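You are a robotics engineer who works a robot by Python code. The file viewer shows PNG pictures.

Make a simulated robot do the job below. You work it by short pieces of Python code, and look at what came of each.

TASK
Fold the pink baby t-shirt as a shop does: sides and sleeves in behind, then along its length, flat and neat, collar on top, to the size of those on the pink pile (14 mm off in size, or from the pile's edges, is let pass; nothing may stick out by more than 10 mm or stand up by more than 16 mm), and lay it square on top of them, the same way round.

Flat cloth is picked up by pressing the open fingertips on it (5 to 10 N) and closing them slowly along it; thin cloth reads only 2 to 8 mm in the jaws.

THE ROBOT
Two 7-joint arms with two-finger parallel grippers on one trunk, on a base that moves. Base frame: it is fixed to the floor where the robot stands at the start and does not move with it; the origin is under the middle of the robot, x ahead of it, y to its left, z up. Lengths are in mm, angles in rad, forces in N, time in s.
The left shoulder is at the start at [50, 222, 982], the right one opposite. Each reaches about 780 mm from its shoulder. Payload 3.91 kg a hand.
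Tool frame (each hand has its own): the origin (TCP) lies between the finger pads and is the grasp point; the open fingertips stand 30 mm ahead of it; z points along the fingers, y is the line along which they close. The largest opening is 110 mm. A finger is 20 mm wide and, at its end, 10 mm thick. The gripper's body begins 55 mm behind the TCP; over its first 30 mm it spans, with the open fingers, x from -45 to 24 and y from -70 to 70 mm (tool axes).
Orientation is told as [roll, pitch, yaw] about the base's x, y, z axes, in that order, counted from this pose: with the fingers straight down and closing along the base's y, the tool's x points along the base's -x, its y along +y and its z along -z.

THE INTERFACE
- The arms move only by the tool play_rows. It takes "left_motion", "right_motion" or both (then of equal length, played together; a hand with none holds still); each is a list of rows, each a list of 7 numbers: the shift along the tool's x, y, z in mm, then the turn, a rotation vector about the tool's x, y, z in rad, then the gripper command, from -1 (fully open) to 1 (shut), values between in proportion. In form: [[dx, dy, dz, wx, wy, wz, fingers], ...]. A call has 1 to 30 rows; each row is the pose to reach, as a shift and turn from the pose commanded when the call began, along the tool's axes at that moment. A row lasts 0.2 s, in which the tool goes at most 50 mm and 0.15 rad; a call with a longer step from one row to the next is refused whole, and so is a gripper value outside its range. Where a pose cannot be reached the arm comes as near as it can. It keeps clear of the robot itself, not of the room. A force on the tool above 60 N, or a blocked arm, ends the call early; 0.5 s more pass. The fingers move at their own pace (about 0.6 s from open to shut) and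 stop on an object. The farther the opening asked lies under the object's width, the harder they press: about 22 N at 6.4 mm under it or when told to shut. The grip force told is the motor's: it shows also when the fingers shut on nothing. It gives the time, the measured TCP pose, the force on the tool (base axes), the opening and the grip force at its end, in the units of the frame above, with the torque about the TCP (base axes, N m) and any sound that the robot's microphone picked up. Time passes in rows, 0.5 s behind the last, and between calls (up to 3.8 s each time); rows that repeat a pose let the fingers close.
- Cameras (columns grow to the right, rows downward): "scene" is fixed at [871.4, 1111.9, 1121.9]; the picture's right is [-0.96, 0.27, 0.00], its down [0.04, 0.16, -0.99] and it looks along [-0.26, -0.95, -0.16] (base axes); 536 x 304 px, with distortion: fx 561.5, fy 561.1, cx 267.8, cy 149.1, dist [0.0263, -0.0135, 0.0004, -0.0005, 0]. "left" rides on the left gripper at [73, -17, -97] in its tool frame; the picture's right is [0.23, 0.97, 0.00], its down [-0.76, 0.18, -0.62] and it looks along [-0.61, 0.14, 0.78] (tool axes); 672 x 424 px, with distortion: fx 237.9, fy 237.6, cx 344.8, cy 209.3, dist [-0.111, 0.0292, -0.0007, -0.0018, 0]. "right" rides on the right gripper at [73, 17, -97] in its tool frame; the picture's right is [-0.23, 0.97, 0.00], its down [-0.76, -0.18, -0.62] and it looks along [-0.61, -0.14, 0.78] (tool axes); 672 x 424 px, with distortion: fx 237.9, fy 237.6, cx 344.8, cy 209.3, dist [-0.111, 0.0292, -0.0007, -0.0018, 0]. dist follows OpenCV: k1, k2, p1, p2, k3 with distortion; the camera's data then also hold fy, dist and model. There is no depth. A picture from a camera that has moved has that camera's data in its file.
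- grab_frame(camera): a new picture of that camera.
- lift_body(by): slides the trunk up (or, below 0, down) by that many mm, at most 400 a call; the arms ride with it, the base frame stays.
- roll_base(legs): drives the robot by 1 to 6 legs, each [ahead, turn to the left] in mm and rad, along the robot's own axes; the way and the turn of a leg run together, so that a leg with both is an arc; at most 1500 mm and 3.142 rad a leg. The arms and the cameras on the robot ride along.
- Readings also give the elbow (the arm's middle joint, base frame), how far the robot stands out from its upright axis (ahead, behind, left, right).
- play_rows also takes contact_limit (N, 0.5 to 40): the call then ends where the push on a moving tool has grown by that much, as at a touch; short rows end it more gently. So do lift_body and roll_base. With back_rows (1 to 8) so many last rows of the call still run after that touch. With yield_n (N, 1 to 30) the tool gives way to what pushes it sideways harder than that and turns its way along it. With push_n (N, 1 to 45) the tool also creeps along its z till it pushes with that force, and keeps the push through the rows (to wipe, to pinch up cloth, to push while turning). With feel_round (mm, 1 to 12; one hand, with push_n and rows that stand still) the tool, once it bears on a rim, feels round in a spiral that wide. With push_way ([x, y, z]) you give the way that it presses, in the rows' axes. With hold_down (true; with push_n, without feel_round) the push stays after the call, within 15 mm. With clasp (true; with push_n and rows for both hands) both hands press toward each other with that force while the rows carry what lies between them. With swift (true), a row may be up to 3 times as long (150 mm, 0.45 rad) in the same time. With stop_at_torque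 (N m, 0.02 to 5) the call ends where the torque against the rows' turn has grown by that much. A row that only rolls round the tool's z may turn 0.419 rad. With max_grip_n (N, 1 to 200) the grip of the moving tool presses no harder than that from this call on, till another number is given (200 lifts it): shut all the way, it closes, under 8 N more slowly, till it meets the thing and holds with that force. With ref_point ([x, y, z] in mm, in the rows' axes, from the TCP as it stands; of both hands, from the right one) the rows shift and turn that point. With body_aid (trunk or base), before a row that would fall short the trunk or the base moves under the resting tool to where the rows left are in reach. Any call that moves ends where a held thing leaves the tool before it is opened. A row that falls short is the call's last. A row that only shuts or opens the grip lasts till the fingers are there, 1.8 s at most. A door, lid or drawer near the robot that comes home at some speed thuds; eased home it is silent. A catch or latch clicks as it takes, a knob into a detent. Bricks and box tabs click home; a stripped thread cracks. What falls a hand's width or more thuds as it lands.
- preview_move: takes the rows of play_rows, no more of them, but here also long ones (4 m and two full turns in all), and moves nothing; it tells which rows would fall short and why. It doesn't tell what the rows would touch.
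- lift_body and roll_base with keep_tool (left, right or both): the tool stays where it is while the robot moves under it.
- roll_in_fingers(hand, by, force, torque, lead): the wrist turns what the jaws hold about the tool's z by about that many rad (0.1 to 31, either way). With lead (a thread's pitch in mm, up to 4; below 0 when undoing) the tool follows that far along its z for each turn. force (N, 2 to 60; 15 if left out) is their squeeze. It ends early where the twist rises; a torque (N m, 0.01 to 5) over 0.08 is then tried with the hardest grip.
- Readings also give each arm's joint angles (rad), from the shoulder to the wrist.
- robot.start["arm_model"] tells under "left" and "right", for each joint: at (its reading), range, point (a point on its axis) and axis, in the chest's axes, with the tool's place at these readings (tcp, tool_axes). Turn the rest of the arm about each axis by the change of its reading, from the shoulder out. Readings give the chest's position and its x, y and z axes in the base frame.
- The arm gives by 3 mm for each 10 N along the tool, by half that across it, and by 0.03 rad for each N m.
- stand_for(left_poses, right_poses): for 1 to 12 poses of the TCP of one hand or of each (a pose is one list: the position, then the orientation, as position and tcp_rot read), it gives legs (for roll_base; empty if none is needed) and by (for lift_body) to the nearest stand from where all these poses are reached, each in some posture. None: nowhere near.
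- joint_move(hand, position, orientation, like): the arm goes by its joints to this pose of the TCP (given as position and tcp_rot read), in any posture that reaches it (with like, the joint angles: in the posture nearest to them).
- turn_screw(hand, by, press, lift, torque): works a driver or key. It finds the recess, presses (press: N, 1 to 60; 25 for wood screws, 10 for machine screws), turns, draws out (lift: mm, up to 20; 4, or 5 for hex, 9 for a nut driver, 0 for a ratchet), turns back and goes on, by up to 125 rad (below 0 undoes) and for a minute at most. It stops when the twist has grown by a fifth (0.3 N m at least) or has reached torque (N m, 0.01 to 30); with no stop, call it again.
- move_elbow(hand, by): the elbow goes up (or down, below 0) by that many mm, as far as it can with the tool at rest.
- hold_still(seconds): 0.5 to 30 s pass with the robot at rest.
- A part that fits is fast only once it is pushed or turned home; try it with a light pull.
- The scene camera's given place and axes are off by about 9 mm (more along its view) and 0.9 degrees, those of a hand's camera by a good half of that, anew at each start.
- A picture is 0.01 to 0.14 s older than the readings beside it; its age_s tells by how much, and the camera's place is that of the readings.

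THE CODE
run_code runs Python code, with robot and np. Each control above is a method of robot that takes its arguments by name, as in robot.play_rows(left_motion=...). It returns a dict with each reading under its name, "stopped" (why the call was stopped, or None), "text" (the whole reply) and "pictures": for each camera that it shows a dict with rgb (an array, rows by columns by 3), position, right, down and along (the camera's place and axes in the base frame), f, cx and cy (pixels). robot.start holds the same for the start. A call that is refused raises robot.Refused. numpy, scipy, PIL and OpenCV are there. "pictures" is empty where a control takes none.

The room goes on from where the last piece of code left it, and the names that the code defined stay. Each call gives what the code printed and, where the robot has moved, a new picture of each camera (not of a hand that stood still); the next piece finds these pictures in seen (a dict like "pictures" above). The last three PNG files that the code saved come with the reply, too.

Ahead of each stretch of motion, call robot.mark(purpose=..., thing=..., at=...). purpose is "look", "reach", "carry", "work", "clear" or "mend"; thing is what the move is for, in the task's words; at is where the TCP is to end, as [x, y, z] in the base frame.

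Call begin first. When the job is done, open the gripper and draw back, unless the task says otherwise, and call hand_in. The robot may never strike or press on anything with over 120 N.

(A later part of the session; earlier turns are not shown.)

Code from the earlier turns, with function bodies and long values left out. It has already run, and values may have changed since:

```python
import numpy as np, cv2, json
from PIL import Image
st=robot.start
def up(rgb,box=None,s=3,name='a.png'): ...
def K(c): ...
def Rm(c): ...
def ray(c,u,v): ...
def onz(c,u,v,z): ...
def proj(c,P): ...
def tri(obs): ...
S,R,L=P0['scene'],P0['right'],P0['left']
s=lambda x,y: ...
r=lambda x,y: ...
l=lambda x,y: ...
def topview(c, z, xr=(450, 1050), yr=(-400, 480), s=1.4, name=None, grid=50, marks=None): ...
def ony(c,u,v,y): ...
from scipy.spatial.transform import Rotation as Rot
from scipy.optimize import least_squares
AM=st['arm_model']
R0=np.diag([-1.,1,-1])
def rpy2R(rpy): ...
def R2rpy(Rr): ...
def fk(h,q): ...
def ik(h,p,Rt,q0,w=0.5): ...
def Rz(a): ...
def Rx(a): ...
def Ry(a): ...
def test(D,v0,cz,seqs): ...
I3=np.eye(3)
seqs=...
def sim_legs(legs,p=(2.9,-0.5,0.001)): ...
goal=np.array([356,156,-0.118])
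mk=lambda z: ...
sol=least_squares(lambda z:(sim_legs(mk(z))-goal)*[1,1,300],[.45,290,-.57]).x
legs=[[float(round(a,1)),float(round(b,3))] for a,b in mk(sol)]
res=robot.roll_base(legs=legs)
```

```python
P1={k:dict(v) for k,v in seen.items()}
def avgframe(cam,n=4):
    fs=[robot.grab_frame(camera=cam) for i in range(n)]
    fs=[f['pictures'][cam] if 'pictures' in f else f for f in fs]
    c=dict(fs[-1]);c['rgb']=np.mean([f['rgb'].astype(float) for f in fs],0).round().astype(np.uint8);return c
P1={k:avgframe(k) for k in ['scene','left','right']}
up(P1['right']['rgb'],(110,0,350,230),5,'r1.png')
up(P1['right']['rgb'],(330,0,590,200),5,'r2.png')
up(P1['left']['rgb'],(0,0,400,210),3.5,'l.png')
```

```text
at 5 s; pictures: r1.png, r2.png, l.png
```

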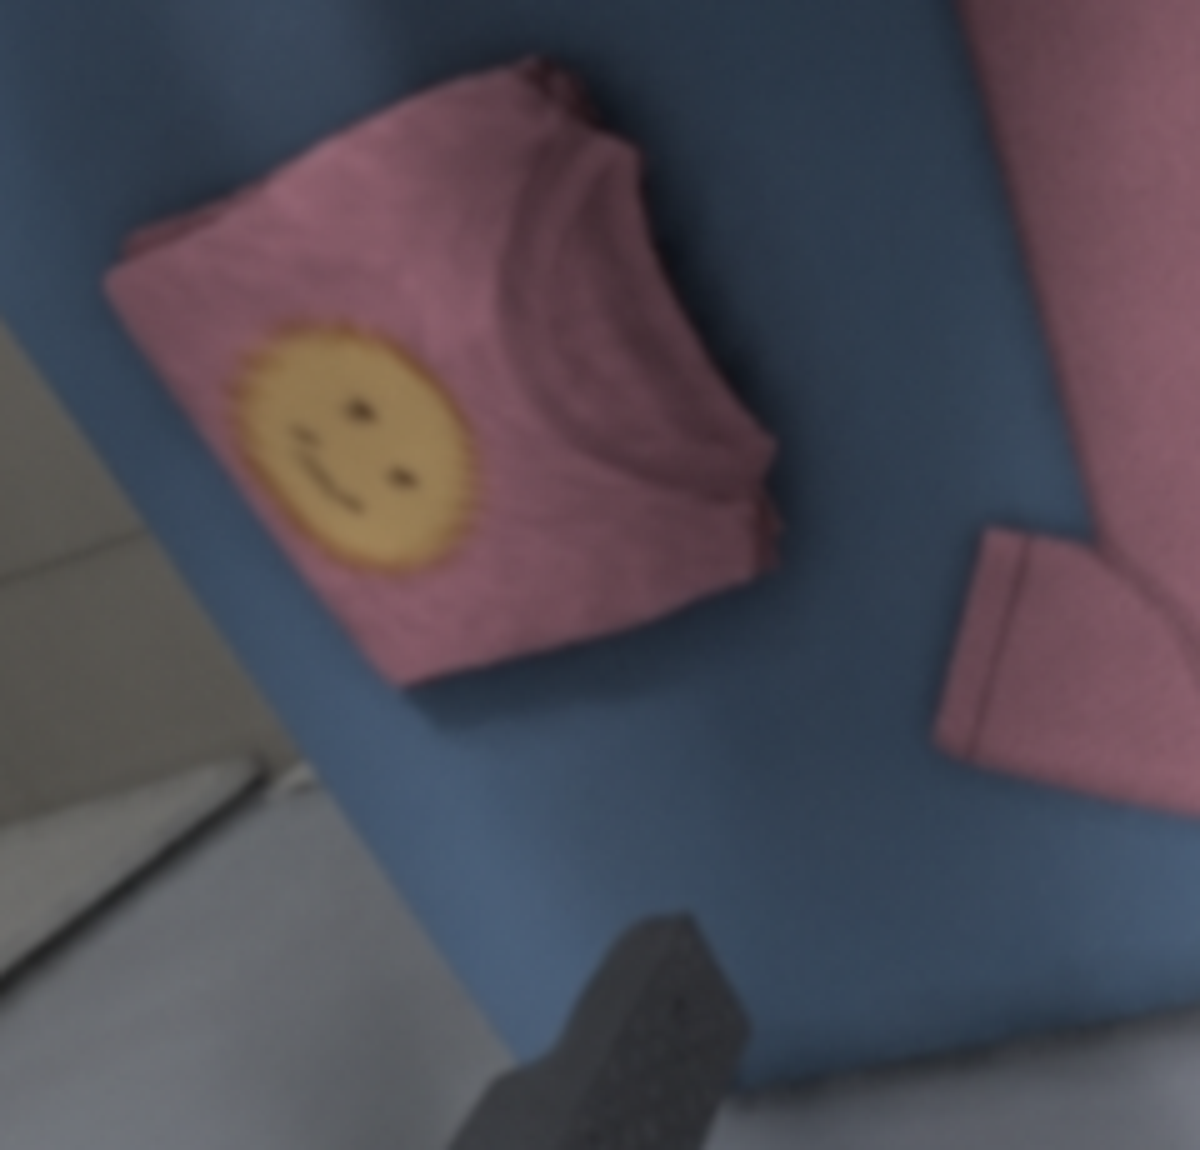

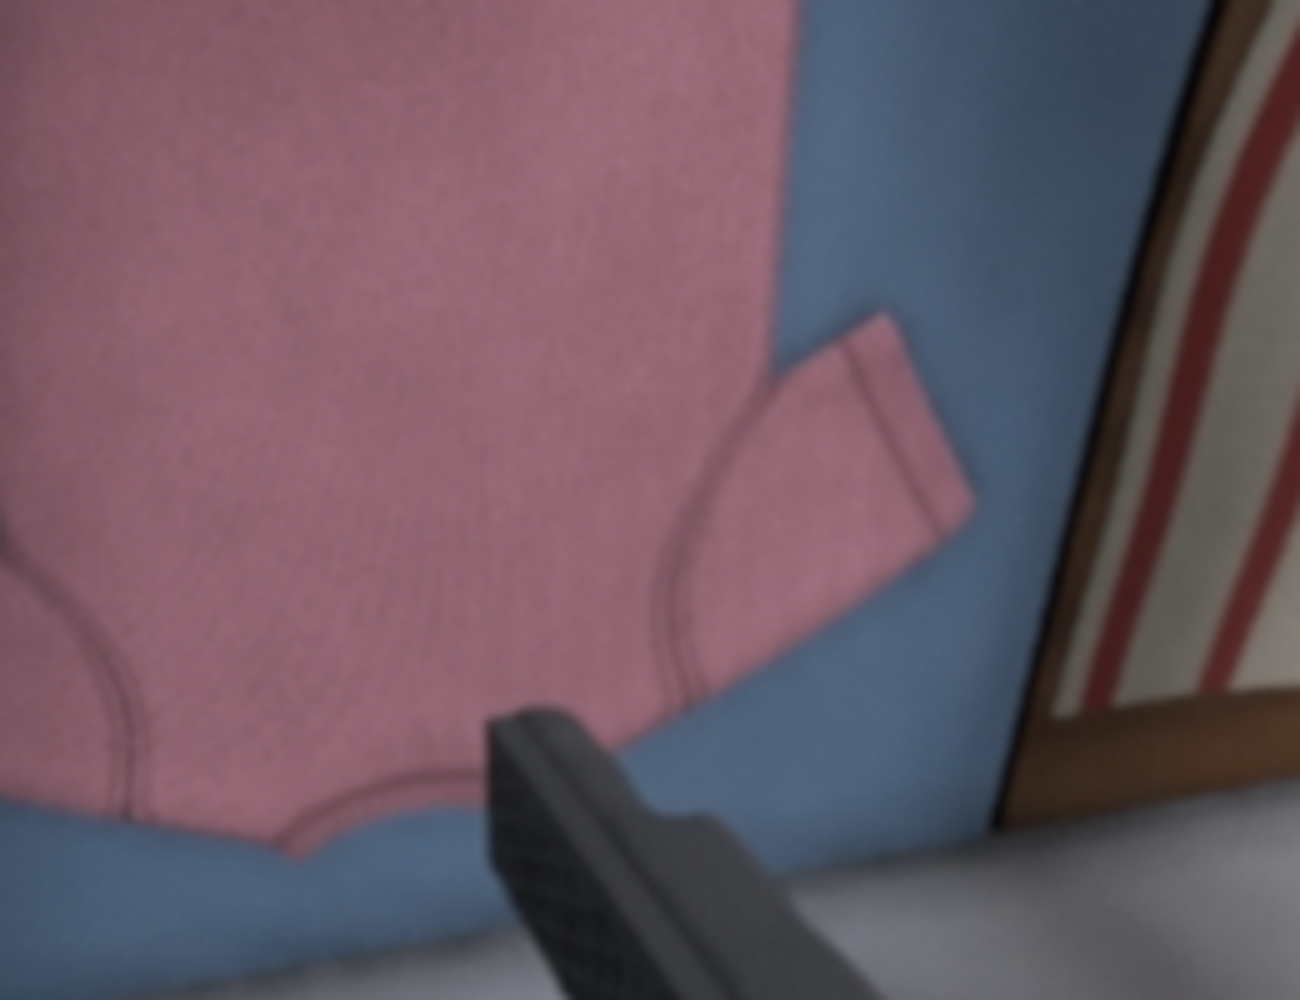

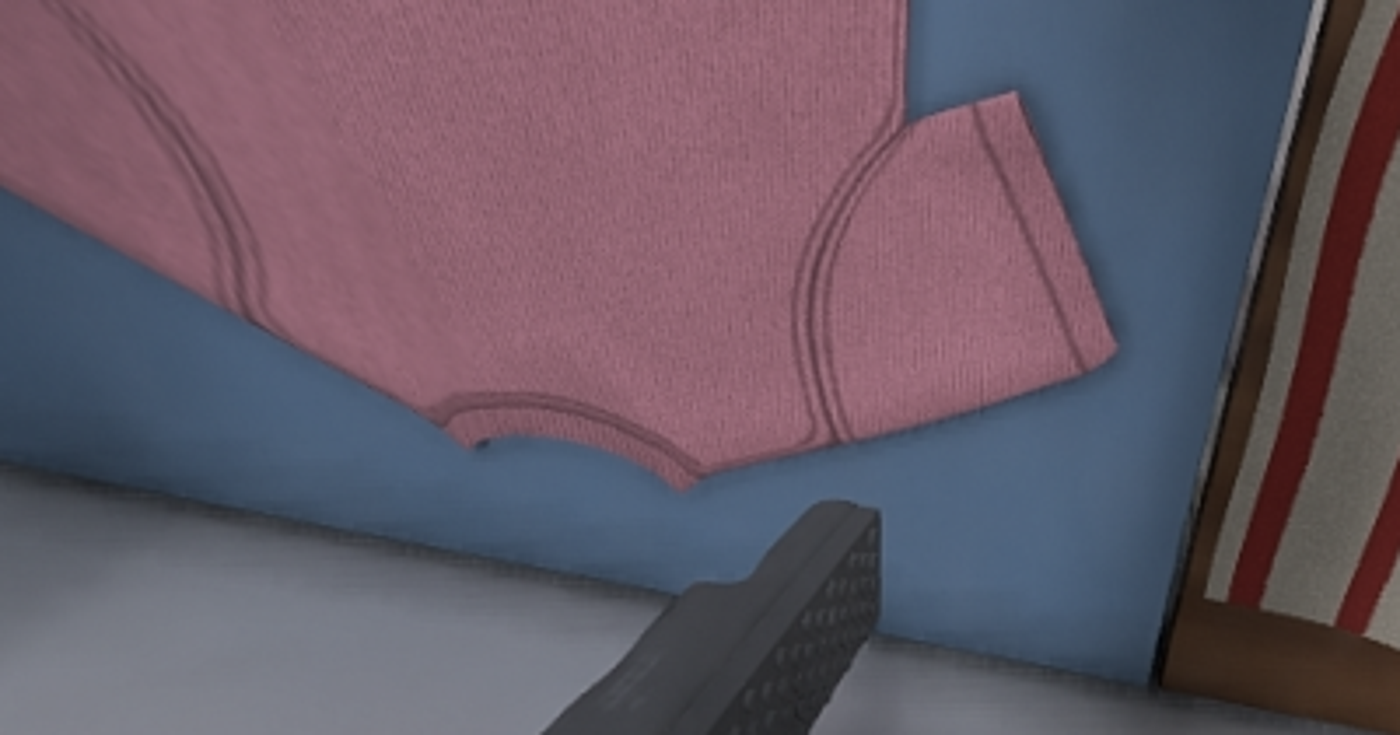

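```python
S1,R1,L1=P1['scene'],P1['right'],P1['left']
def px(x0,y0,sc): return lambda x,y:(x0+(x+.5)/sc-.5,y0+(y+.5)/sc-.5)
ps,pr,pl=px(40,150,4),px(230,100,3.5),px(0,20,3)
pr1,pr2,pl1=px(110,0,5),px(330,0,5),px(0,0,3.5)
# name, plane ('c' cloth top, 't' table, None), observations
OBS={
'hemR':('c',[('scene',S,ps(925,299)),('right',R,pr(639,225)),('left',L,pl(494,328))]),
'hemL':('c',[('scene',S,ps(1021,478)),('right',R,pr(1073,189)),('left',L,pl(1014,488))]),
'slvRlow':('c',[('scene',S,ps(556,290)),('right',R,pr(573,463)),('right',R1,pr1(987,527))]),
'slvRtop':('c',[('scene',S,ps(425,277)),('right',R1,pr1(934,745))]),
'slvLlow':('c',[('scene',S,ps(546,555)),('left',L,pl(977,721)),('right',R1,pr2(888,312)),('left',L1,pl1(1017,91))]),
'slvLtop':('c',[('right',R1,pr2(978,508)),('left',L1,pl1(1118,351))]),
'pitL':('c',[('left',L,pl(923,722)),('right',R1,pr2(772,380)),('left',L1,pl1(906,123))]),
'pitR':('c',[('right',R,pr(620,478)),('right',R1,pr1(1098,545))]),
'colR':('c',[('scene',S,ps(190,400)),('right',R1,pr2(302,862)),('left',L1,pl1(471,450))]),
'colL':('c',[('scene',S,ps(152,472)),('left',L1,pl1(683,492))]),
'shR':('c',[('right',R1,pr2(126,820)),('left',L1,pl1(248,319))]),
'shL':('c',[('right',R1,pr2(695,703)),('left',L1,pl1(838,442))]),
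'tabFL':('t',[('right',R1,pr2(995,828)),('left',L1,pl1(1150,685))]),
'tabNR':('t',[('scene',S,ps(917,153)),('right',R,pr(57,212))]),
'tabFR':('t',[('scene',S,ps(212,187)),('left',L,pl(97,683))]),
'pColN':(None,[('right',R,pr(480,347)),('left',L,pl(262,396)),('right',R1,pr1(638,152))]),
'pColF':(None,[('right',R,pr(496,447)),('left',L,pl(328,532)),('right',R1,pr1(778,443))]),
'eyeN':(None,[('right',R,pr(303,417)),('right',R1,pr1(358,410))]),
'eyeF':(None,[('right',R,pr(311,443)),('left',L,pl(19,432)),('right',R1,pr1(402,478))]),
}
def corr(c,d):
    c2=dict(c);Rc=Rm(c);U,_,Vt=np.linalg.svd(Rc);Rc=U@Vt
    c2['position']=np.array(c['position'])+Rc.T@d[:3]
    Rn=Rot.from_rotvec(d[3:]).as_matrix()@Rc
    c2['right'],c2['down'],c2['along']=Rn;return c2
EXTRA=[]
def bundle(zprior=None):
    names=list(OBS);X0=np.array([tri([(c,*uv) for _,c,uv in OBS[n][1]])[0] for n in names])
    ci={'scene':0,'left':1,'right':2}
    def f(z):
        D=z[:18].reshape(3,6);zc=z[18];X=z[19:].reshape(-1,3);o=[]
        for n,P in zip(names,X):
            for k,c,uv in OBS[n][1]: o+=list((proj(corr(c,D[ci[k]]),P)[0]-uv)/0.6)
            if OBS[n][0]=='c': o.append((P[2]-zc)/1.0)
            if OBS[n][0]=='t': o.append((P[2]-zc+3)/1.5)
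        for k,c,uv,P,sg in EXTRA: o+=list((proj(corr(c,D[ci[k]]),P)[0]-uv)/sg)
        o+=list(D[0]/[6,6,9,.012,.012,.012])+list(D[1]/[3,3,4,.007,.007,.007])+list(D[2]/[3,3,4,.007,.007,.007])
        if zprior: o.append((zc-zprior)/0.7)
        return np.array(o)
    s_=least_squares(f,np.r_[np.zeros(18),775,X0.ravel()],loss='soft_l1',x_scale='jac')
    D=s_.x[:18].reshape(3,6);X=dict(zip(names,s_.x[19:].reshape(-1,3)))
    print('rms',np.sqrt(np.mean(s_.fun**2)),'zc',s_.x[18]);print(D.round(3))
    return {k:D[i] for k,i in ci.items()},X,s_.x[18]
np.set_printoptions(suppress=True,linewidth=160)
CAL,X,zc=bundle()
for n in X: print(n,X[n].round(1),[ (proj(corr(c,CAL[k]),X[n])[0]-uv).round(1).tolist() for k,c,uv in OBS[n][1]])
# fingertip check
def toolpose(res,h): return np.array(res[h+'_position'],float),rpy2R(res[h+'_tcp_rot'])
for h,c in (('left',L1),('right',R1)):
    p,Rt=toolpose(res,h)
    pts=[p+Rt@np.array([x,y,30]) for y in(-55,55) for x in (10,-10)]
    print(h,proj(c,pts).round(1).tolist(),proj(corr(c,CAL[h]),pts).round(1).tolist())
a=Image.fromarray(L1['rgb']).crop((200,130,280,220)).resize((640,720),Image.BICUBIC);b=Image.fromarray(L1['rgb']).crop((410,170,490,260)).resize((640,720),Image.BICUBIC)
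I=Image.new('RGB',(1280,720));I.paste(a,(0,0));I.paste(b,(640,0));I.point(lambda v:min(255,v*2)).save('l.png')
a=Image.fromarray(R1['rgb']).crop((200,170,280,260)).resize((640,720),Image.BICUBIC);b=Image.fromarray(R1['rgb']).crop((410,130,490,220)).resize((640,720),Image.BICUBIC)
I=Image.new('RGB',(1280,720));I.paste(a,(0,0));I.paste(b,(640,0));I.point(lambda v:min(255,v*2)).save('r.png')
```

```text
rms 0.6421461996045679 zc 785.4695132280906
[[ 5.39  -4.381 -4.932 -0.002  0.013 -0.016]
 [-2.186 -4.265  6.945 -0.002  0.007  0.009]
 [ 2.521  3.79  -1.543 -0.003 -0.006 -0.003]]
hemR [575.3  22.4 784.6] [[-0.3, -0.6], [0.4, -0.3], [-0.1, 0.0]]
hemL [606.  286.4 786.1] [[0.1, 0.6], [0.1, -0.1], [-0.4, 0.1]]
slvRlow [758.5 -38.1 786.2] [[0.5, 1.0], [-0.7, 0.3], [0.3, 0.1]]
slvRtop [825.3 -92.3 786. ] [[-0.5, 0.3], [-0.2, -0.4]]
slvLlow [798.1 302.6 785.7] [[0.8, -0.1], [0.1, 0.1], [-0.4, -0.1], [0.1, 0.4]]
slvLtop [875.4 339.5 785.5] [[-0.0, -0.0], [-0.0, 0.0]]
pitL [809.8 265.8 784.8] [[-0.1, -0.0], [0.8, 0.4], [-0.2, -0.2]]
pitR [777.9  -4.1 785.9] [[-0.3, -1.1], [0.2, 0.2]]
colR [939.   68.8 784.4] [[-0.6, -0.3], [0.7, -0.4], [-0.4, -0.0]]
colL [949.2 160.  785. ] [[-0.1, -0.6], [0.1, -0.1]]
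shR [894.7   3.9 785.7] [[-0.2, -0.5], [0.0, 0.2]]
shL [920.8 230.9 785.7] [[-0.2, 0.4], [0.2, -0.3]]
tabFL [1025.   363.1  782.7] [[-0.0, 0.6], [0.2, -0.4]]
tabNR [ 490.3 -307.5  782.1] [[-0.0, -0.2], [0.0, -0.0]]
tabFR [ 944.4 -363.7  782.1] [[0.2, 0.2], [-0.1, 0.3]]
pColN [621.  -82.8 813. ] [[0.3, 0.0], [0.2, 0.0], [-0.7, 0.1]]
pColF [705.9 -85.  811.2] [[0.8, -0.1], [-0.0, -0.2], [-0.2, 0.3]]
eyeN [ 645.9 -202.3  817.7] [[-0.2, 0.1], [0.1, -0.1]]
eyeF [ 668.1 -203.   817.9] [[0.1, 0.0], [0.0, -0.1], [-0.1, 0.1]]
left [[256.1, 142.3], [255.8, 172.2], [434.4, 180.0], [421.5, 204.4]] [[257.6, 146.3], [257.1, 177.3], [444.3, 186.9], [429.9, 211.8]]
right [[256.0, 179.8], [269.1, 204.3], [434.4, 142.3], [434.7, 172.1]] [[251.5, 175.2], [264.6, 199.8], [427.3, 137.1], [428.2, 167.0]]
at 5 s; pictures: l.png, r.png
```

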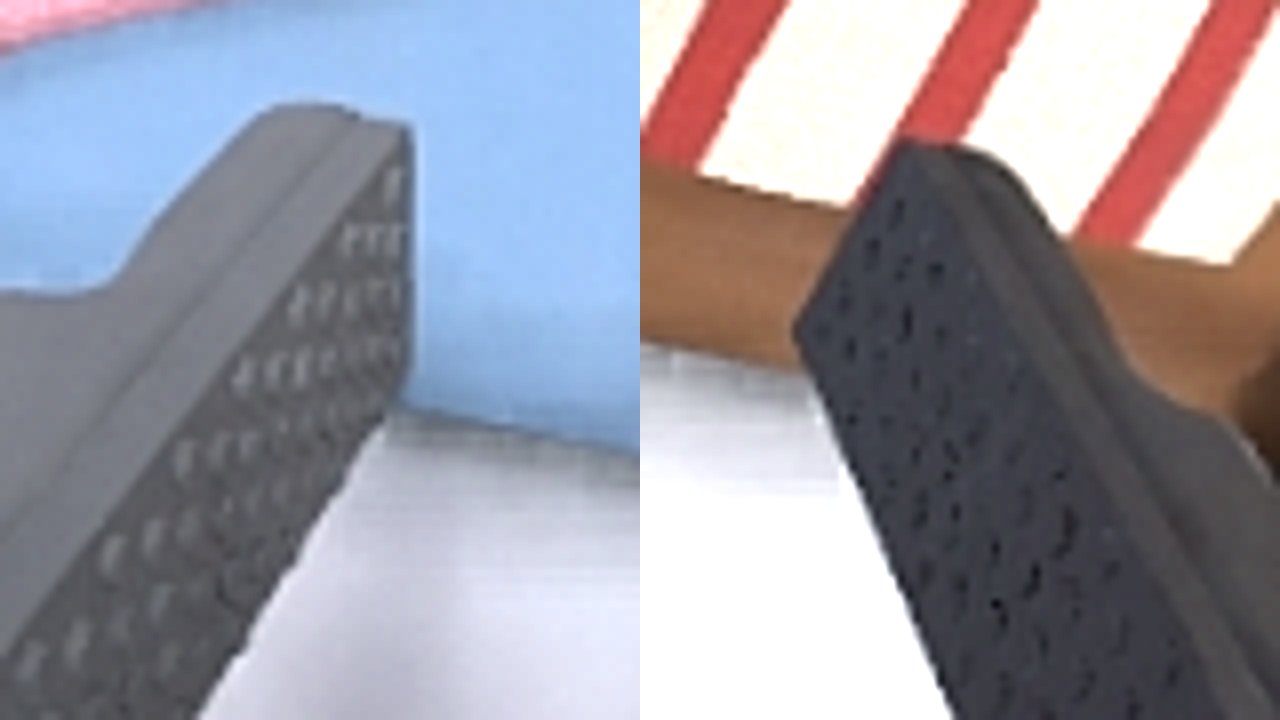

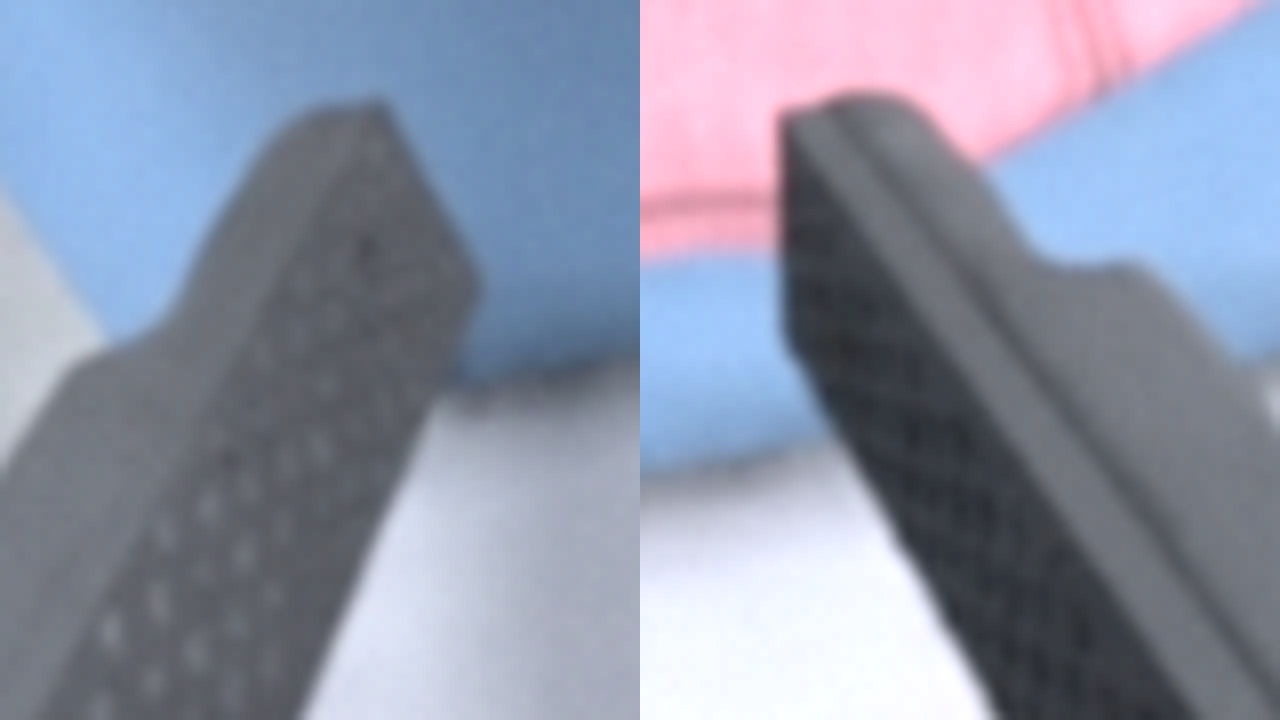

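```python
EXTRA=[]
for h,c,uvs in (('left',L1,[(251.1,145.3),(251.2,176.8),(443.0,186.7),(428.6,211.4)]),('right',R1,[(247.3,181.4),(259.9,205.4),(426.9,143.5),(427.5,172.7)])):
    p,Rt=toolpose(res,h)
    pts=[p+Rt@np.array([x,y,29.5]) for y in(-55,55) for x in (10,-10)]
    for P,uv in zip(pts,uvs): EXTRA.append((h,c,np.array(uv),P,0.9))
CAL,X,zc=bundle()
for k,c,uv,P,sg in EXTRA: print(k,(proj(corr(c,CAL[k]),P)[0]-uv).round(1))
H=(X['hemL']+X['hemR'])/2; C=(X['colL']+X['colR']+X['shL']+X['shR']+X['pitL']+X['pitR'])/6
th1=np.arctan2(*(C-H)[[1,0]]); dv=sum(X[a+'L'+b]-X[a+'R'+b] for a,b in [('hem',''),('pit',''),('sh',''),('slv','top'),('slv','low')]); th2=np.arctan2(dv[1],dv[0])-np.pi/2
print(th1,th2)
TH=(th1+th2)/2; O=np.array([H[0],H[1],0])
def W(u,v,z): return O+Rz(TH)@np.array([u,v,z],float)
def UV(P): return Rz(TH).T@(np.array(P,float)-O)
for n in X: print(n,X[n].round(1),UV(X[n]).round(1),[ (proj(corr(c,CAL[k]),X[n])[0]-uv).round(1).tolist() for k,c,uv in OBS[n][1]])
def tv(c,k,z,ur=(-70,430),vr=(-470,280),s=1.7,name=None,grid=50,marks=None,gain=1.0):
    c=corr(c,CAL[k]);c['position']=UV(c['position'])
    for a in('right','down','along'): c[a]=Rz(TH).T@c[a]
    if gain!=1: c['rgb']=np.clip(c['rgb'].astype(float)*gain,0,255)
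    return topview(c,z,ur,vr,s,name,grid,marks)
print('robot',UV([361.7,159.4,0]))
tv(R1,'right',zc,name='r.png',gain=1.4);tv(L1,'left',zc,name='l.png',gain=1.3);tv(R1,'right',X['eyeN'][2]-3,ur=(-40,200),vr=(-450,-200),s=4,grid=20,name='p.png',gain=1.6)
```

```text
rms 0.6655758894517612 zc 781.579472442522
[[ 3.887 -1.415 -7.519 -0.001  0.012 -0.016]
 [-0.292 -3.601  9.999 -0.006  0.005  0.006]
 [ 3.783 -0.555  1.114  0.    -0.008 -0.004]]
left [ 0.1 -0.2]
left [0.  0.3]
left [-0.  -0.3]
left [-0.2  0.7]
right [-0.3 -0.2]
right [0.9 0.4]
right [-0.3 -0.9]
right [-0.  0.]
-0.1156147316465923 -0.11689014249494001
hemR [575.8  24.9 780.7] [  -0.1 -133.1  780.7] [[-0.4, -0.7], [0.4, -0.3], [-0.1, -0.0]]
hemL [606.9 289.3 782.3] [  0.1 133.1 782.3] [[0.1, 0.7], [0.1, -0.0], [-0.4, 0.0]]
slvRlow [759.  -35.6 782.4] [ 188.9 -171.9  782.4] [[0.5, 0.9], [-0.7, 0.1], [0.3, 0.2]]
slvRtop [825.7 -89.8 782. ] [ 261.5 -218.1  782. ] [[-0.5, 0.3], [-0.2, -0.4]]
slvLlow [798.8 305.2 781.9] [188.9 171.2 781.9] [[1.0, -0.0], [0.0, 0.0], [-0.3, -0.0], [0.1, 0.4]]
slvLtop [876.5 342.2 781.5] [261.7 216.9 781.5] [[0.1, 0.1], [-0.0, -0.1]]
pitL [810.5 268.3 780.8] [204.8 135.8 780.8] [[-0.2, -0.0], [0.9, 0.5], [-0.1, -0.3]]
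pitR [778.3  -1.7 782. ] [ 204.1 -136.   782. ] [[-0.4, -1.3], [0.3, 0.2]]
colR [939.8  71.1 780.5] [356.1 -45.  780.5] [[-0.6, -0.4], [0.7, -0.4], [-0.4, -0.1]]
colL [950.1 162.4 781.1] [355.7  46.8 781.1] [[-0.2, -0.6], [0.1, -0.2]]
shR [895.4   6.2 781.8] [ 319.5 -114.6  781.8] [[-0.2, -0.4], [0.0, 0.2]]
shL [921.8 233.4 781.8] [319.4 114.1 781.8] [[-0.2, 0.6], [0.3, -0.3]]
tabFL [1026.3  365.9  778.9] [407.8 257.9 778.9] [[-0.1, 0.7], [0.2, -0.4]]
tabNR [ 490.4 -304.7  778.1] [ -46.7 -470.4  778.1] [[-0.1, -0.3], [0.0, -0.1]]
tabFR [ 944.1 -359.8  777.8] [ 410.4 -472.5  777.8] [[0.3, 0.2], [-0.1, 0.8]]
pColN [621.5 -80.4 809.1] [  57.5 -232.4  809.1] [[0.3, 0.1], [0.3, -0.0], [-0.8, 0.1]]
pColF [706.4 -82.5 807.2] [ 142.1 -224.6  807.2] [[0.9, -0.2], [-0.0, -0.2], [-0.2, 0.3]]
eyeN [ 646.5 -199.8  813.1] [  96.2 -348.1  813.1] [[-0.0, 0.0], [0.0, -0.0]]
eyeF [ 668.6 -200.5  813.8] [ 118.2 -346.3  813.8] [[0.2, -0.0], [0.1, -0.0], [-0.3, 0.1]]
robot [-228.35736343  -24.34812281    0.        ]
at 5 s; pictures: r.png, l.png, p.png
```

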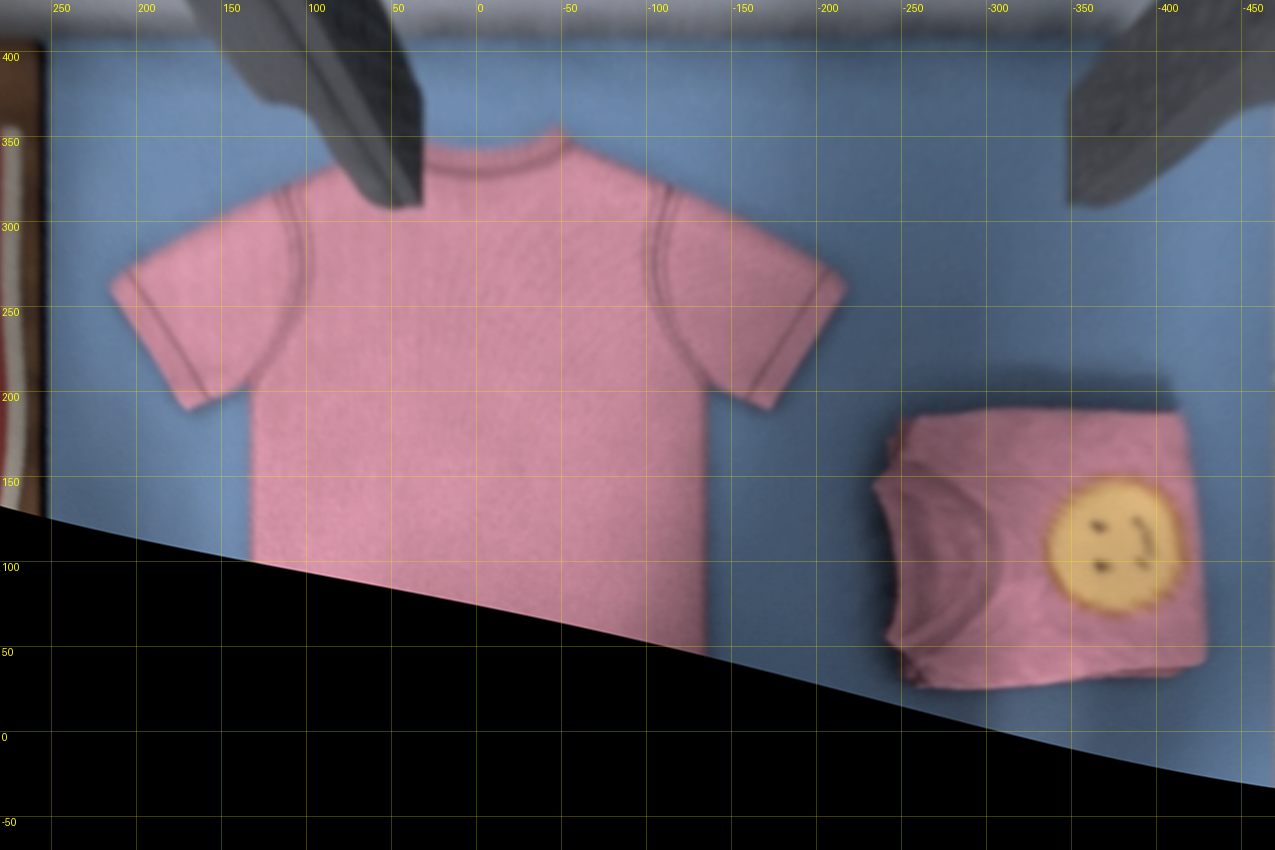

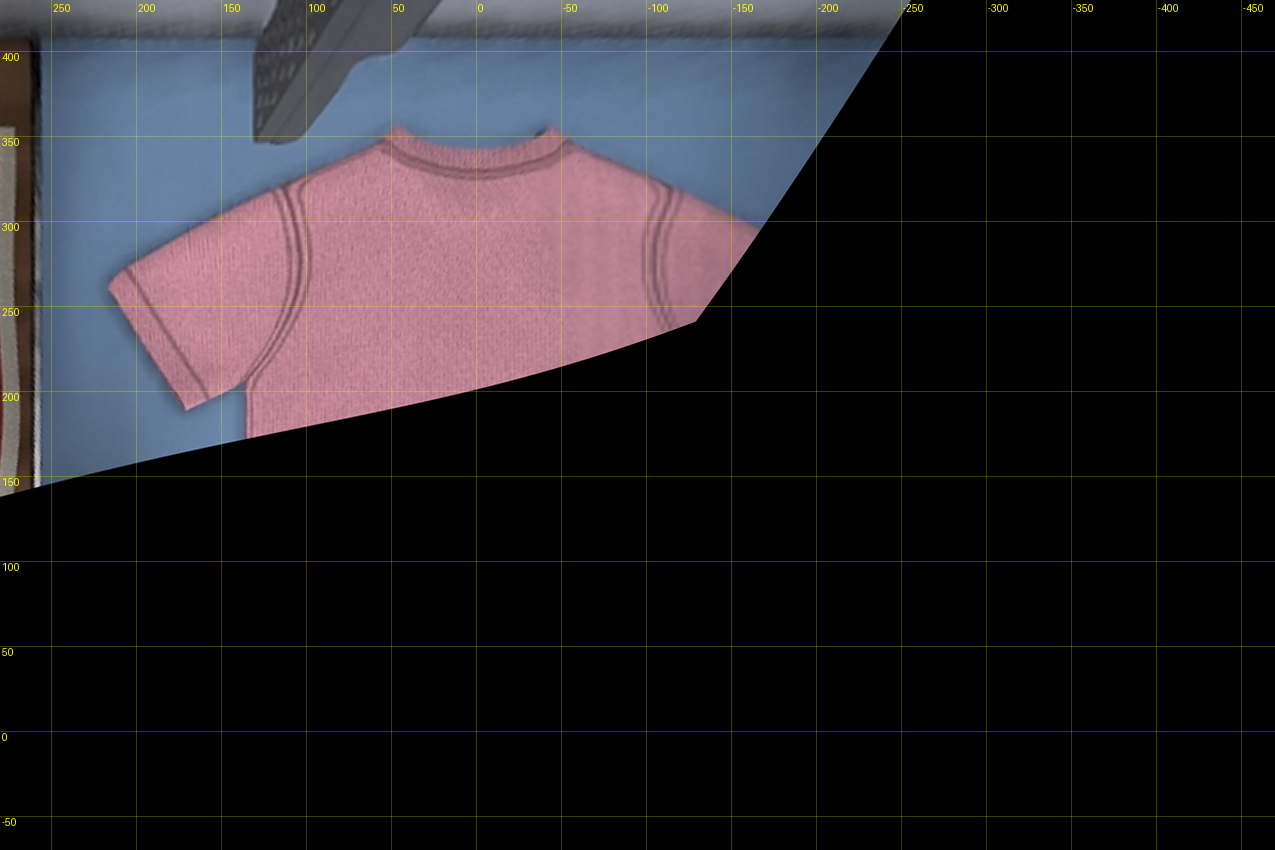

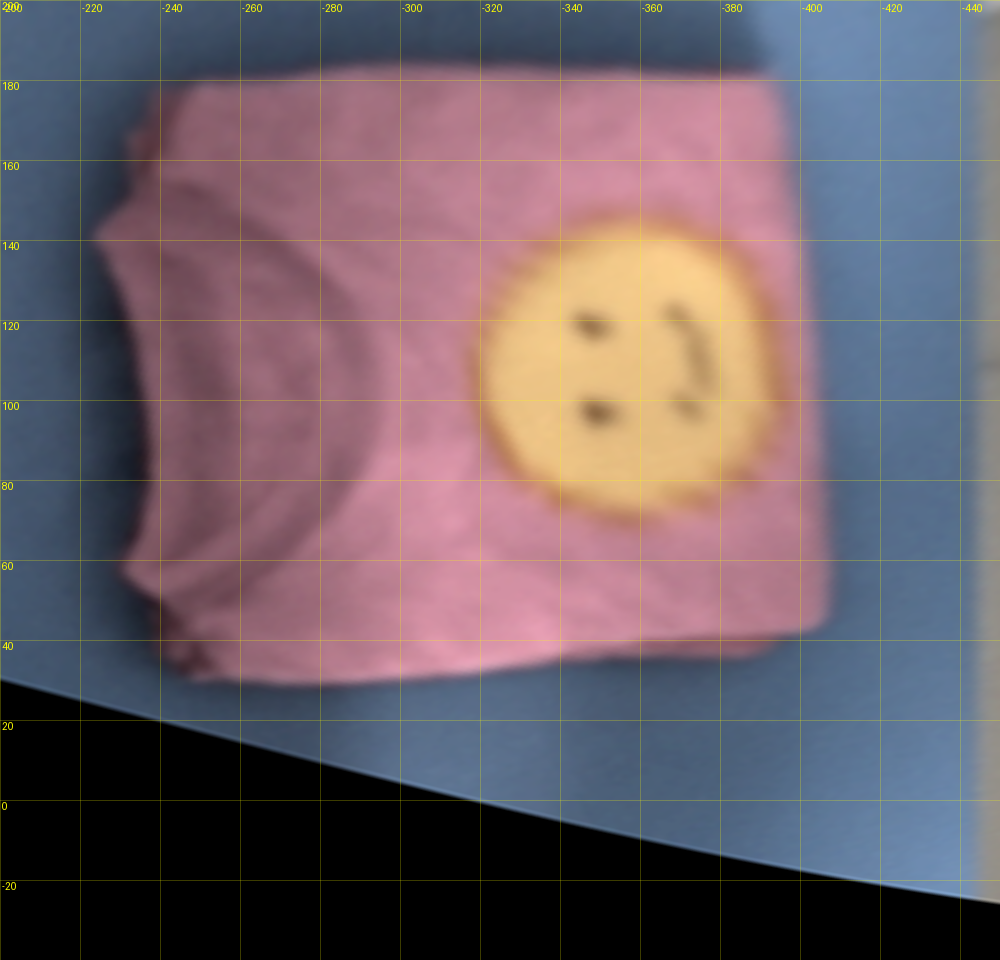

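```python
from scipy.spatial.transform import Slerp
from scipy.interpolate import CubicSpline, PchipInterpolator
ZC=781.6
last=res
CMD={h:toolpose(res,h) for h in('left','right')}
GW={'left':110.,'right':110.}
def g_of(w): return float(np.clip(1-2*w/110,-1,1))
def ori(yaw=0,roll=0,pitch=0): # in the shirt frame: yaw first, then pitch about v, roll about u
    return Rz(TH)@Rx(roll)@Ry(pitch)@Rz(yaw)@R0
def tip2tcp(tip,Rt): return W(*tip)-30*Rt[:,2]
def tipof(p,Rt): return UV(p+30*Rt[:,2])
def mkrows(h,poses):
    p0,Rc=CMD[h];rows=[]
    for p,Rt,w in poses:
        rows.append([float(x) for x in np.r_[Rc.T@(p-p0),Rot.from_matrix(Rc.T@Rt).as_rotvec(),g_of(w)]])
    return rows
def ease(n):
    t=np.arange(1,n+1)/n; return t*t*(3-2*t)
def path(h,keys,n,start=None,es=None):
    """keys: (fraction, tip uvz, R, opening); smooth curve from the commanded pose"""
    if start is None: start=(tipof(*CMD[h]),CMD[h][1],GW[h])
    keys=[(0,)+tuple(start)]+list(keys)
    f=[k[0] for k in keys];t=np.clip(ease(n) if es is None else es,0,1)
    Pp=PchipInterpolator(f,np.array([k[1] for k in keys],float))(t)
    Rs=Slerp(f,Rot.from_matrix([k[2] for k in keys]))(t).as_matrix()
    ws=np.interp(t,f,[k[3] for k in keys])
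    return [(tip2tcp(a,b),b,c) for a,b,c in zip(Pp,Rs,ws)]
def report(r):
    print('t',r['t'],'stopped',r['stopped'])
    for h in('left','right'):
        p,Rt=toolpose(r,h)
        print(h,'tip',tipof(p,Rt).round(1),'rpy',R2rpy(Rz(-TH)@Rt).round(3),'F',r[h+'_ft_force'],'M',r[h+'_moment'],'w',r[h+'_gripper_width'],'grip',r[h+'_grasp_force'],'q',np.round(r[h+'_joint angles'],2),'elbow',UV(r[h+'_elbow']).round(0))
    print('chest',r['chest position'],[l for l in r['text'].split('\n') if not l.startswith(('left_','right_','t:','trunk','robot x','stands','chest'))])
def prev(Lp=None,Rp=None):
    a={}
    if Lp: a['left_motion']=mkrows('left',Lp)
    if Rp: a['right_motion']=mkrows('right',Rp)
    print(robot.preview_move(**a)['text'])
def play(Lp=None,Rp=None,quiet=False,**kw):
    global last
    a={}
    if Lp: a['left_motion']=mkrows('left',Lp)
    if Rp: a['right_motion']=mkrows('right',Rp)
    r=robot.play_rows(**a,**kw);last=r
    for h,pp in(('left',Lp),('right',Rp)):
        if not pp: continue
        GW[h]=pp[-1][2]
        if r['stopped'] or 'push_n' in kw or 'contact_limit' in kw: CMD[h]=toolpose(r,h)
        else: CMD[h]=(pp[-1][0],pp[-1][1])
    if not quiet: report(r)
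    return r
report(res)
WS,WH=30,26
sL=np.array([250,201-WS/2,ZC+14]); hL=np.array([26,130-WH/2,ZC+14])
Lp=path('left',[(.6,sL+[0,10,80],ori(),45),(1,sL,ori(),WS)],16)
Rp=path('right',[(.65,hL+[15,-25,85],ori(),45),(1,hL,ori(),WH)],16)
prev(Lp,Rp)
# the fold itself, previewed from here
def arc(u,v0,vf,sgn,n,roll,hk,zend,w=0):
    r=v0-vf;out=[]
    for t in ease(n):
        a=np.pi*t; tip=[u,sgn*(vf+r*np.cos(a)),ZC+hk*r*np.sin(a)+zend*t]
        Rt=ori(roll=sgn*roll*t);out.append((tip2tcp(tip,Rt),Rt,w))
    return out
prev(Lp+arc(250,174,75,1,14,.35,.8,10),Rp+arc(26,107,75,1,14,.5,.8,10))
```

```text
t 5.2 stopped None
left tip [250.  252.1 987.1] rpy [0.    0.    0.004] F [0.9, -2.4, -1.3] M [0.34, -0.03, 0.04] w 110.1 grip 0.1 q [ 2.36  0.7  -2.08  1.32 -1.02  1.76 -2.62] elbow [  -3.  376. 1144.]
right tip [ 166.3 -108.  1087.4] rpy [0.    0.    0.003] F [0.1, -0.3, 0.4] M [-0.08, 0.15, 0.06] w 110.1 grip 0.2 q [ 2.69  0.23 -2.19  1.28 -0.5   1.74 -2.36] elbow [ -40. -299. 1241.]
chest [361.7, 159.4, 981.7] []
every row is in reach
every row is in reach
at 5 s; pictures: scene
```

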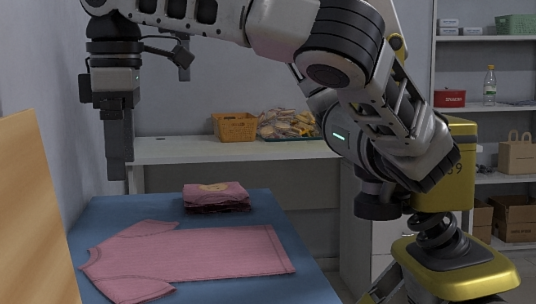

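```python
robot.mark(purpose='reach',thing='left sleeve and left side of the pink t-shirt',at=Lp[-1][0].round().tolist())
r=play(Lp,Rp)
```

```text
t 9.8 stopped None
left tip [250.  185.5 795.7] rpy [ 0.002  0.003 -0.003] F [-0.2, -1.0, -1.5] M [0.25, -0.16, 0.15] w 30.1 grip 0.0 q [ 2.07  0.67 -2.18  1.63 -1.18  1.29 -2.36] elbow [  41.  369. 1089.]
right tip [ 26.4 117.4 795.5] rpy [-0.002  0.    -0.003] F [0.4, -0.9, -1.2] M [0.29, 0.16, -0.01] w 25.0 grip 0.0 q [ 1.95 -0.24 -1.71  1.69 -1.22  1.31 -1.28] elbow [  87. -156. 1083.]
chest [361.9, 159.2, 981.4] ["left joints allow a turn about the tool's z of: [0.698, -5.411]", "right joints allow a turn about the tool's z of: [2.618, -1.745]"]
at 10 s; pictures: scene, right, left
```

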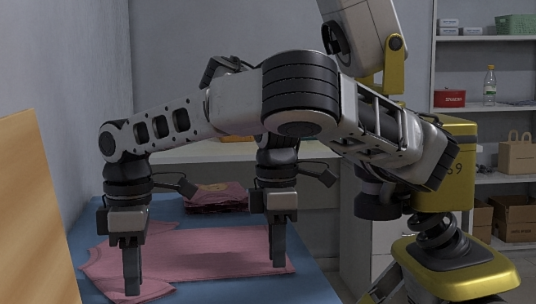

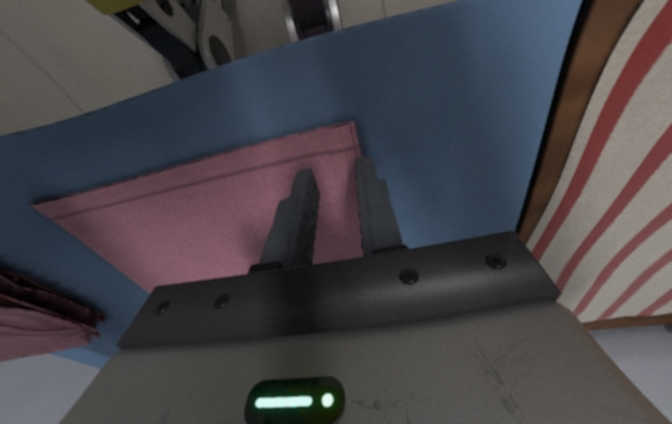

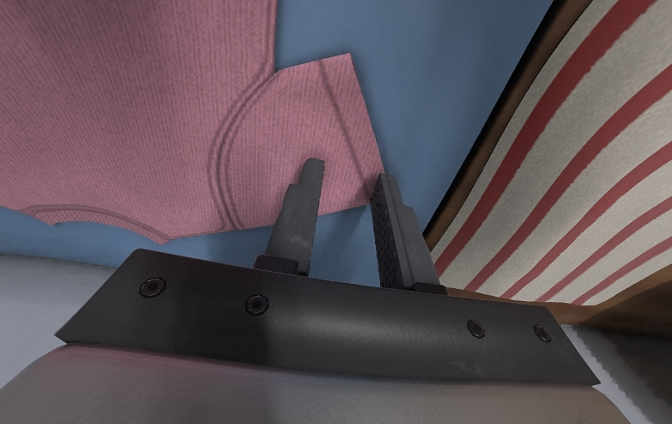

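```python
P2={k:avgframe(k) for k in ['scene','left','right']}
L2,R2=P2['left'],P2['right']
up(L2['rgb'],(0,30,420,270),3,'l.png');up(np.clip(R2['rgb']*1.5,0,255),(0,100,420,380),3,'r.png')
for n,k,c in [('slvLlow','left',L2),('pitL','left',L2),('colL','left',L2),('colR','left',L2),('shL','left',L2),('hemL','right',R2),('hemR','right',R2)]:
    uv=proj(corr(c,CAL[k]),X[n])[0];print(n,uv.round(1),((uv-([0,30] if k=='left' else [0,100])+.5)*3-.5).round(0))
```

```text
slvLlow [349.  53.] [1048.   70.]
pitL [272.7  70.6] [819. 123.]
colL [162.  244.2] [487. 644.]
colR [ 51.8 224.8] [156. 585.]
shL [236.5 228.8] [711. 597.]
hemL [351.8 121.6] [1057.   66.]
hemR [ 30.4 204. ] [ 92. 313.]
at 10 s; pictures: l.png, r.png
```

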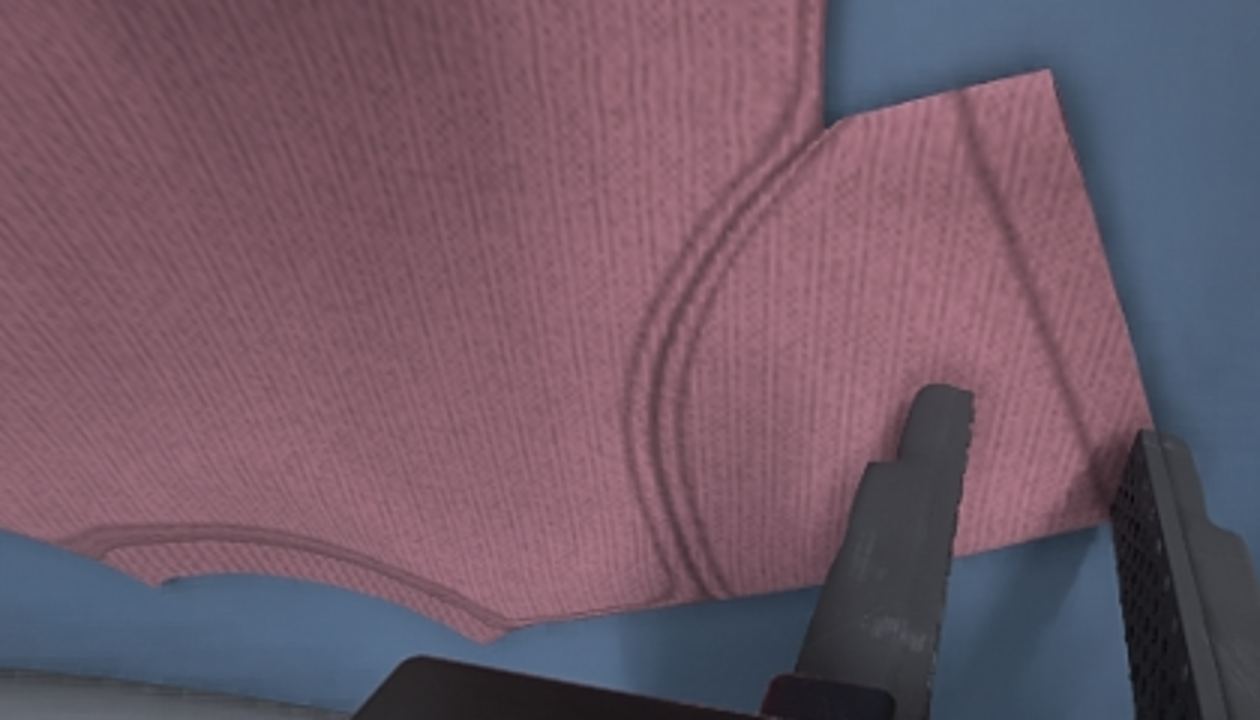

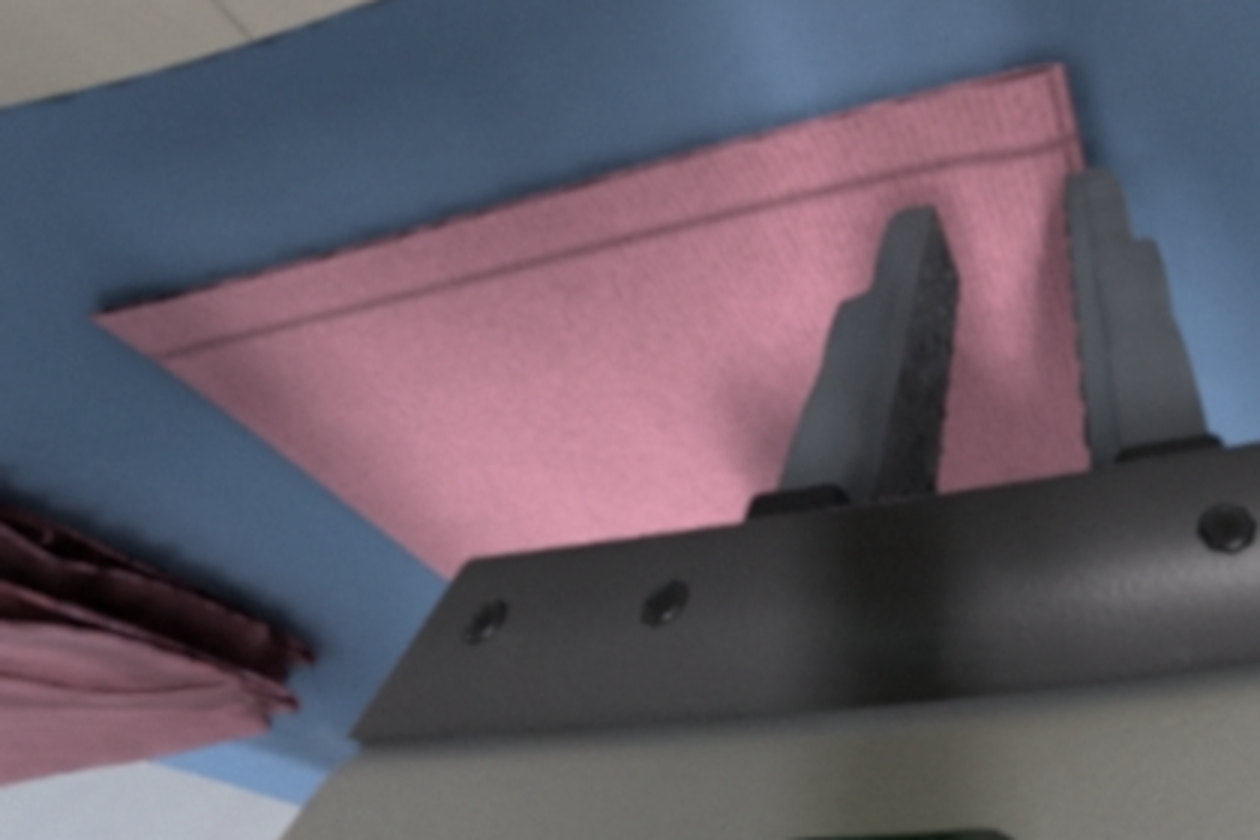

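```python
pl2,pr2_=px(0,30,3),px(0,100,3)
OBS['slvLlow'][1].append(('left',L2,pl2(1050,68)));OBS['pitL'][1].append(('left',L2,pl2(824,128)))
OBS['colL'][1].append(('left',L2,pl2(488,644)));OBS['colR'][1].append(('left',L2,pl2(156,587)))
OBS['hemL'][1].append(('right',R2,pr2_(1062,66)));OBS['hemR'][1].append(('right',R2,pr2_(90,318)))
CAL,X,zc=bundle()
print({n:UV(X[n]).round(1).tolist() for n in X})
def pinch_path(h,down,shift_dir,w0,nclose=8,nhold=6,wend=6):
    p0,Rt=CMD[h];t0=tipof(p0,Rt);out=[]
    for f in (.4,.8,1): out.append((tip2tcp(t0-[0,0,down*f],Rt),Rt,w0))
    out+= [out[-1]]*nhold
    for i in range(1,nclose+1):
        w=w0*(1-i/nclose); sh=(w0-max(w,wend))/2
        out.append((tip2tcp(t0-[0,0,down]+sh*np.array(shift_dir,float),Rt),Rt,w))
    out+=[out[-1]]*2
    return out
Lp=pinch_path('left',11,[0,-1,0],WS);Rp=pinch_path('right',11,[0,-1,0],WH)
robot.mark(purpose='reach',thing='left sleeve and left side of the pink t-shirt',at=Lp[-1][0].round().tolist())
r=play(Lp,Rp,push_n=7)
up(r['pictures']['left']['rgb'],(200,60,480,290),4,'l.png');up(np.clip(r['pictures']['right']['rgb']*1.5,0,255),(200,80,480,290),4,'r.png');up(np.clip(r['pictures']['scene']['rgb']*1.5,0,255),(60,190,340,304),4.5,'s.png')
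```

```text
rms 0.6699927089329504 zc 782.0060644144213
[[ 3.709 -1.975 -7.703 -0.001  0.012 -0.015]
 [-0.492 -3.695  9.911 -0.004  0.004  0.006]
 [ 3.421 -0.69   1.245  0.001 -0.01  -0.005]]
{'hemR': [0.4, -132.6, 781.4], 'hemL': [0.3, 134.1, 782.7], 'slvRlow': [189.0, -171.3, 782.8], 'slvRtop': [261.4, -217.3, 782.5], 'slvLlow': [188.7, 171.4, 782.3], 'slvLtop': [261.9, 217.3, 782.0], 'pitL': [205.3, 136.7, 781.3], 'pitR': [204.2, -135.4, 782.5], 'colR': [356.2, -44.3, 781.0], 'colL': [355.7, 47.5, 781.4], 'shR': [319.8, -113.7, 782.1], 'shL': [319.5, 114.6, 782.3], 'tabFL': [407.9, 258.4, 779.5], 'tabNR': [-46.7, -469.4, 778.5], 'tabFR': [410.1, -470.7, 778.2], 'pColN': [57.8, -231.8, 809.0], 'pColF': [142.3, -224.0, 807.2], 'eyeN': [96.5, -347.5, 812.7], 'eyeF': [118.5, -345.6, 813.5]}
t 18.6 stopped None
left tip [250.6 173.3 782.4] rpy [ 0.002 -0.007  0.001] F [-3.5, -0.3, 7.0] M [0.27, -0.39, 0.14] w 3.0 grip 17.2 q [ 2.04  0.64 -2.17  1.64 -1.21  1.26 -2.31] elbow [  48.  363. 1083.]
right tip [ 25.8 108.6 782.2] rpy [ 0.007 -0.003 -0.001] F [0.4, 2.9, 7.1] M [-0.2, 0.02, -0.06] w 3.8 grip 4.1 q [ 1.93 -0.22 -1.74  1.74 -1.26  1.28 -1.26] elbow [  91. -164. 1078.]
chest [361.2, 159.1, 981.4] ["left joints allow a turn about the tool's z of: [0.698, -5.411]", "right joints allow a turn about the tool's z of: [2.793, -1.745]"]
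Traceback (most recent call last):
  File "code13", line 20, in <module>
    up(r['pictures']['left']['rgb'],(200,60,480,290),4,'l.png');up(np.clip(r['pictures']['right']['rgb']*1.5,0,255),(200,80,480,290),4,'r.png');up(np.clip(r['pictures']['scene']['rgb']*1.5,0,255),(60,190,340,304),4.5,'s.png')
       ~~~~~~~~~~~~~^^^^^^^^
KeyError: 'left'
at 19 s; pictures: scene, right, left
```

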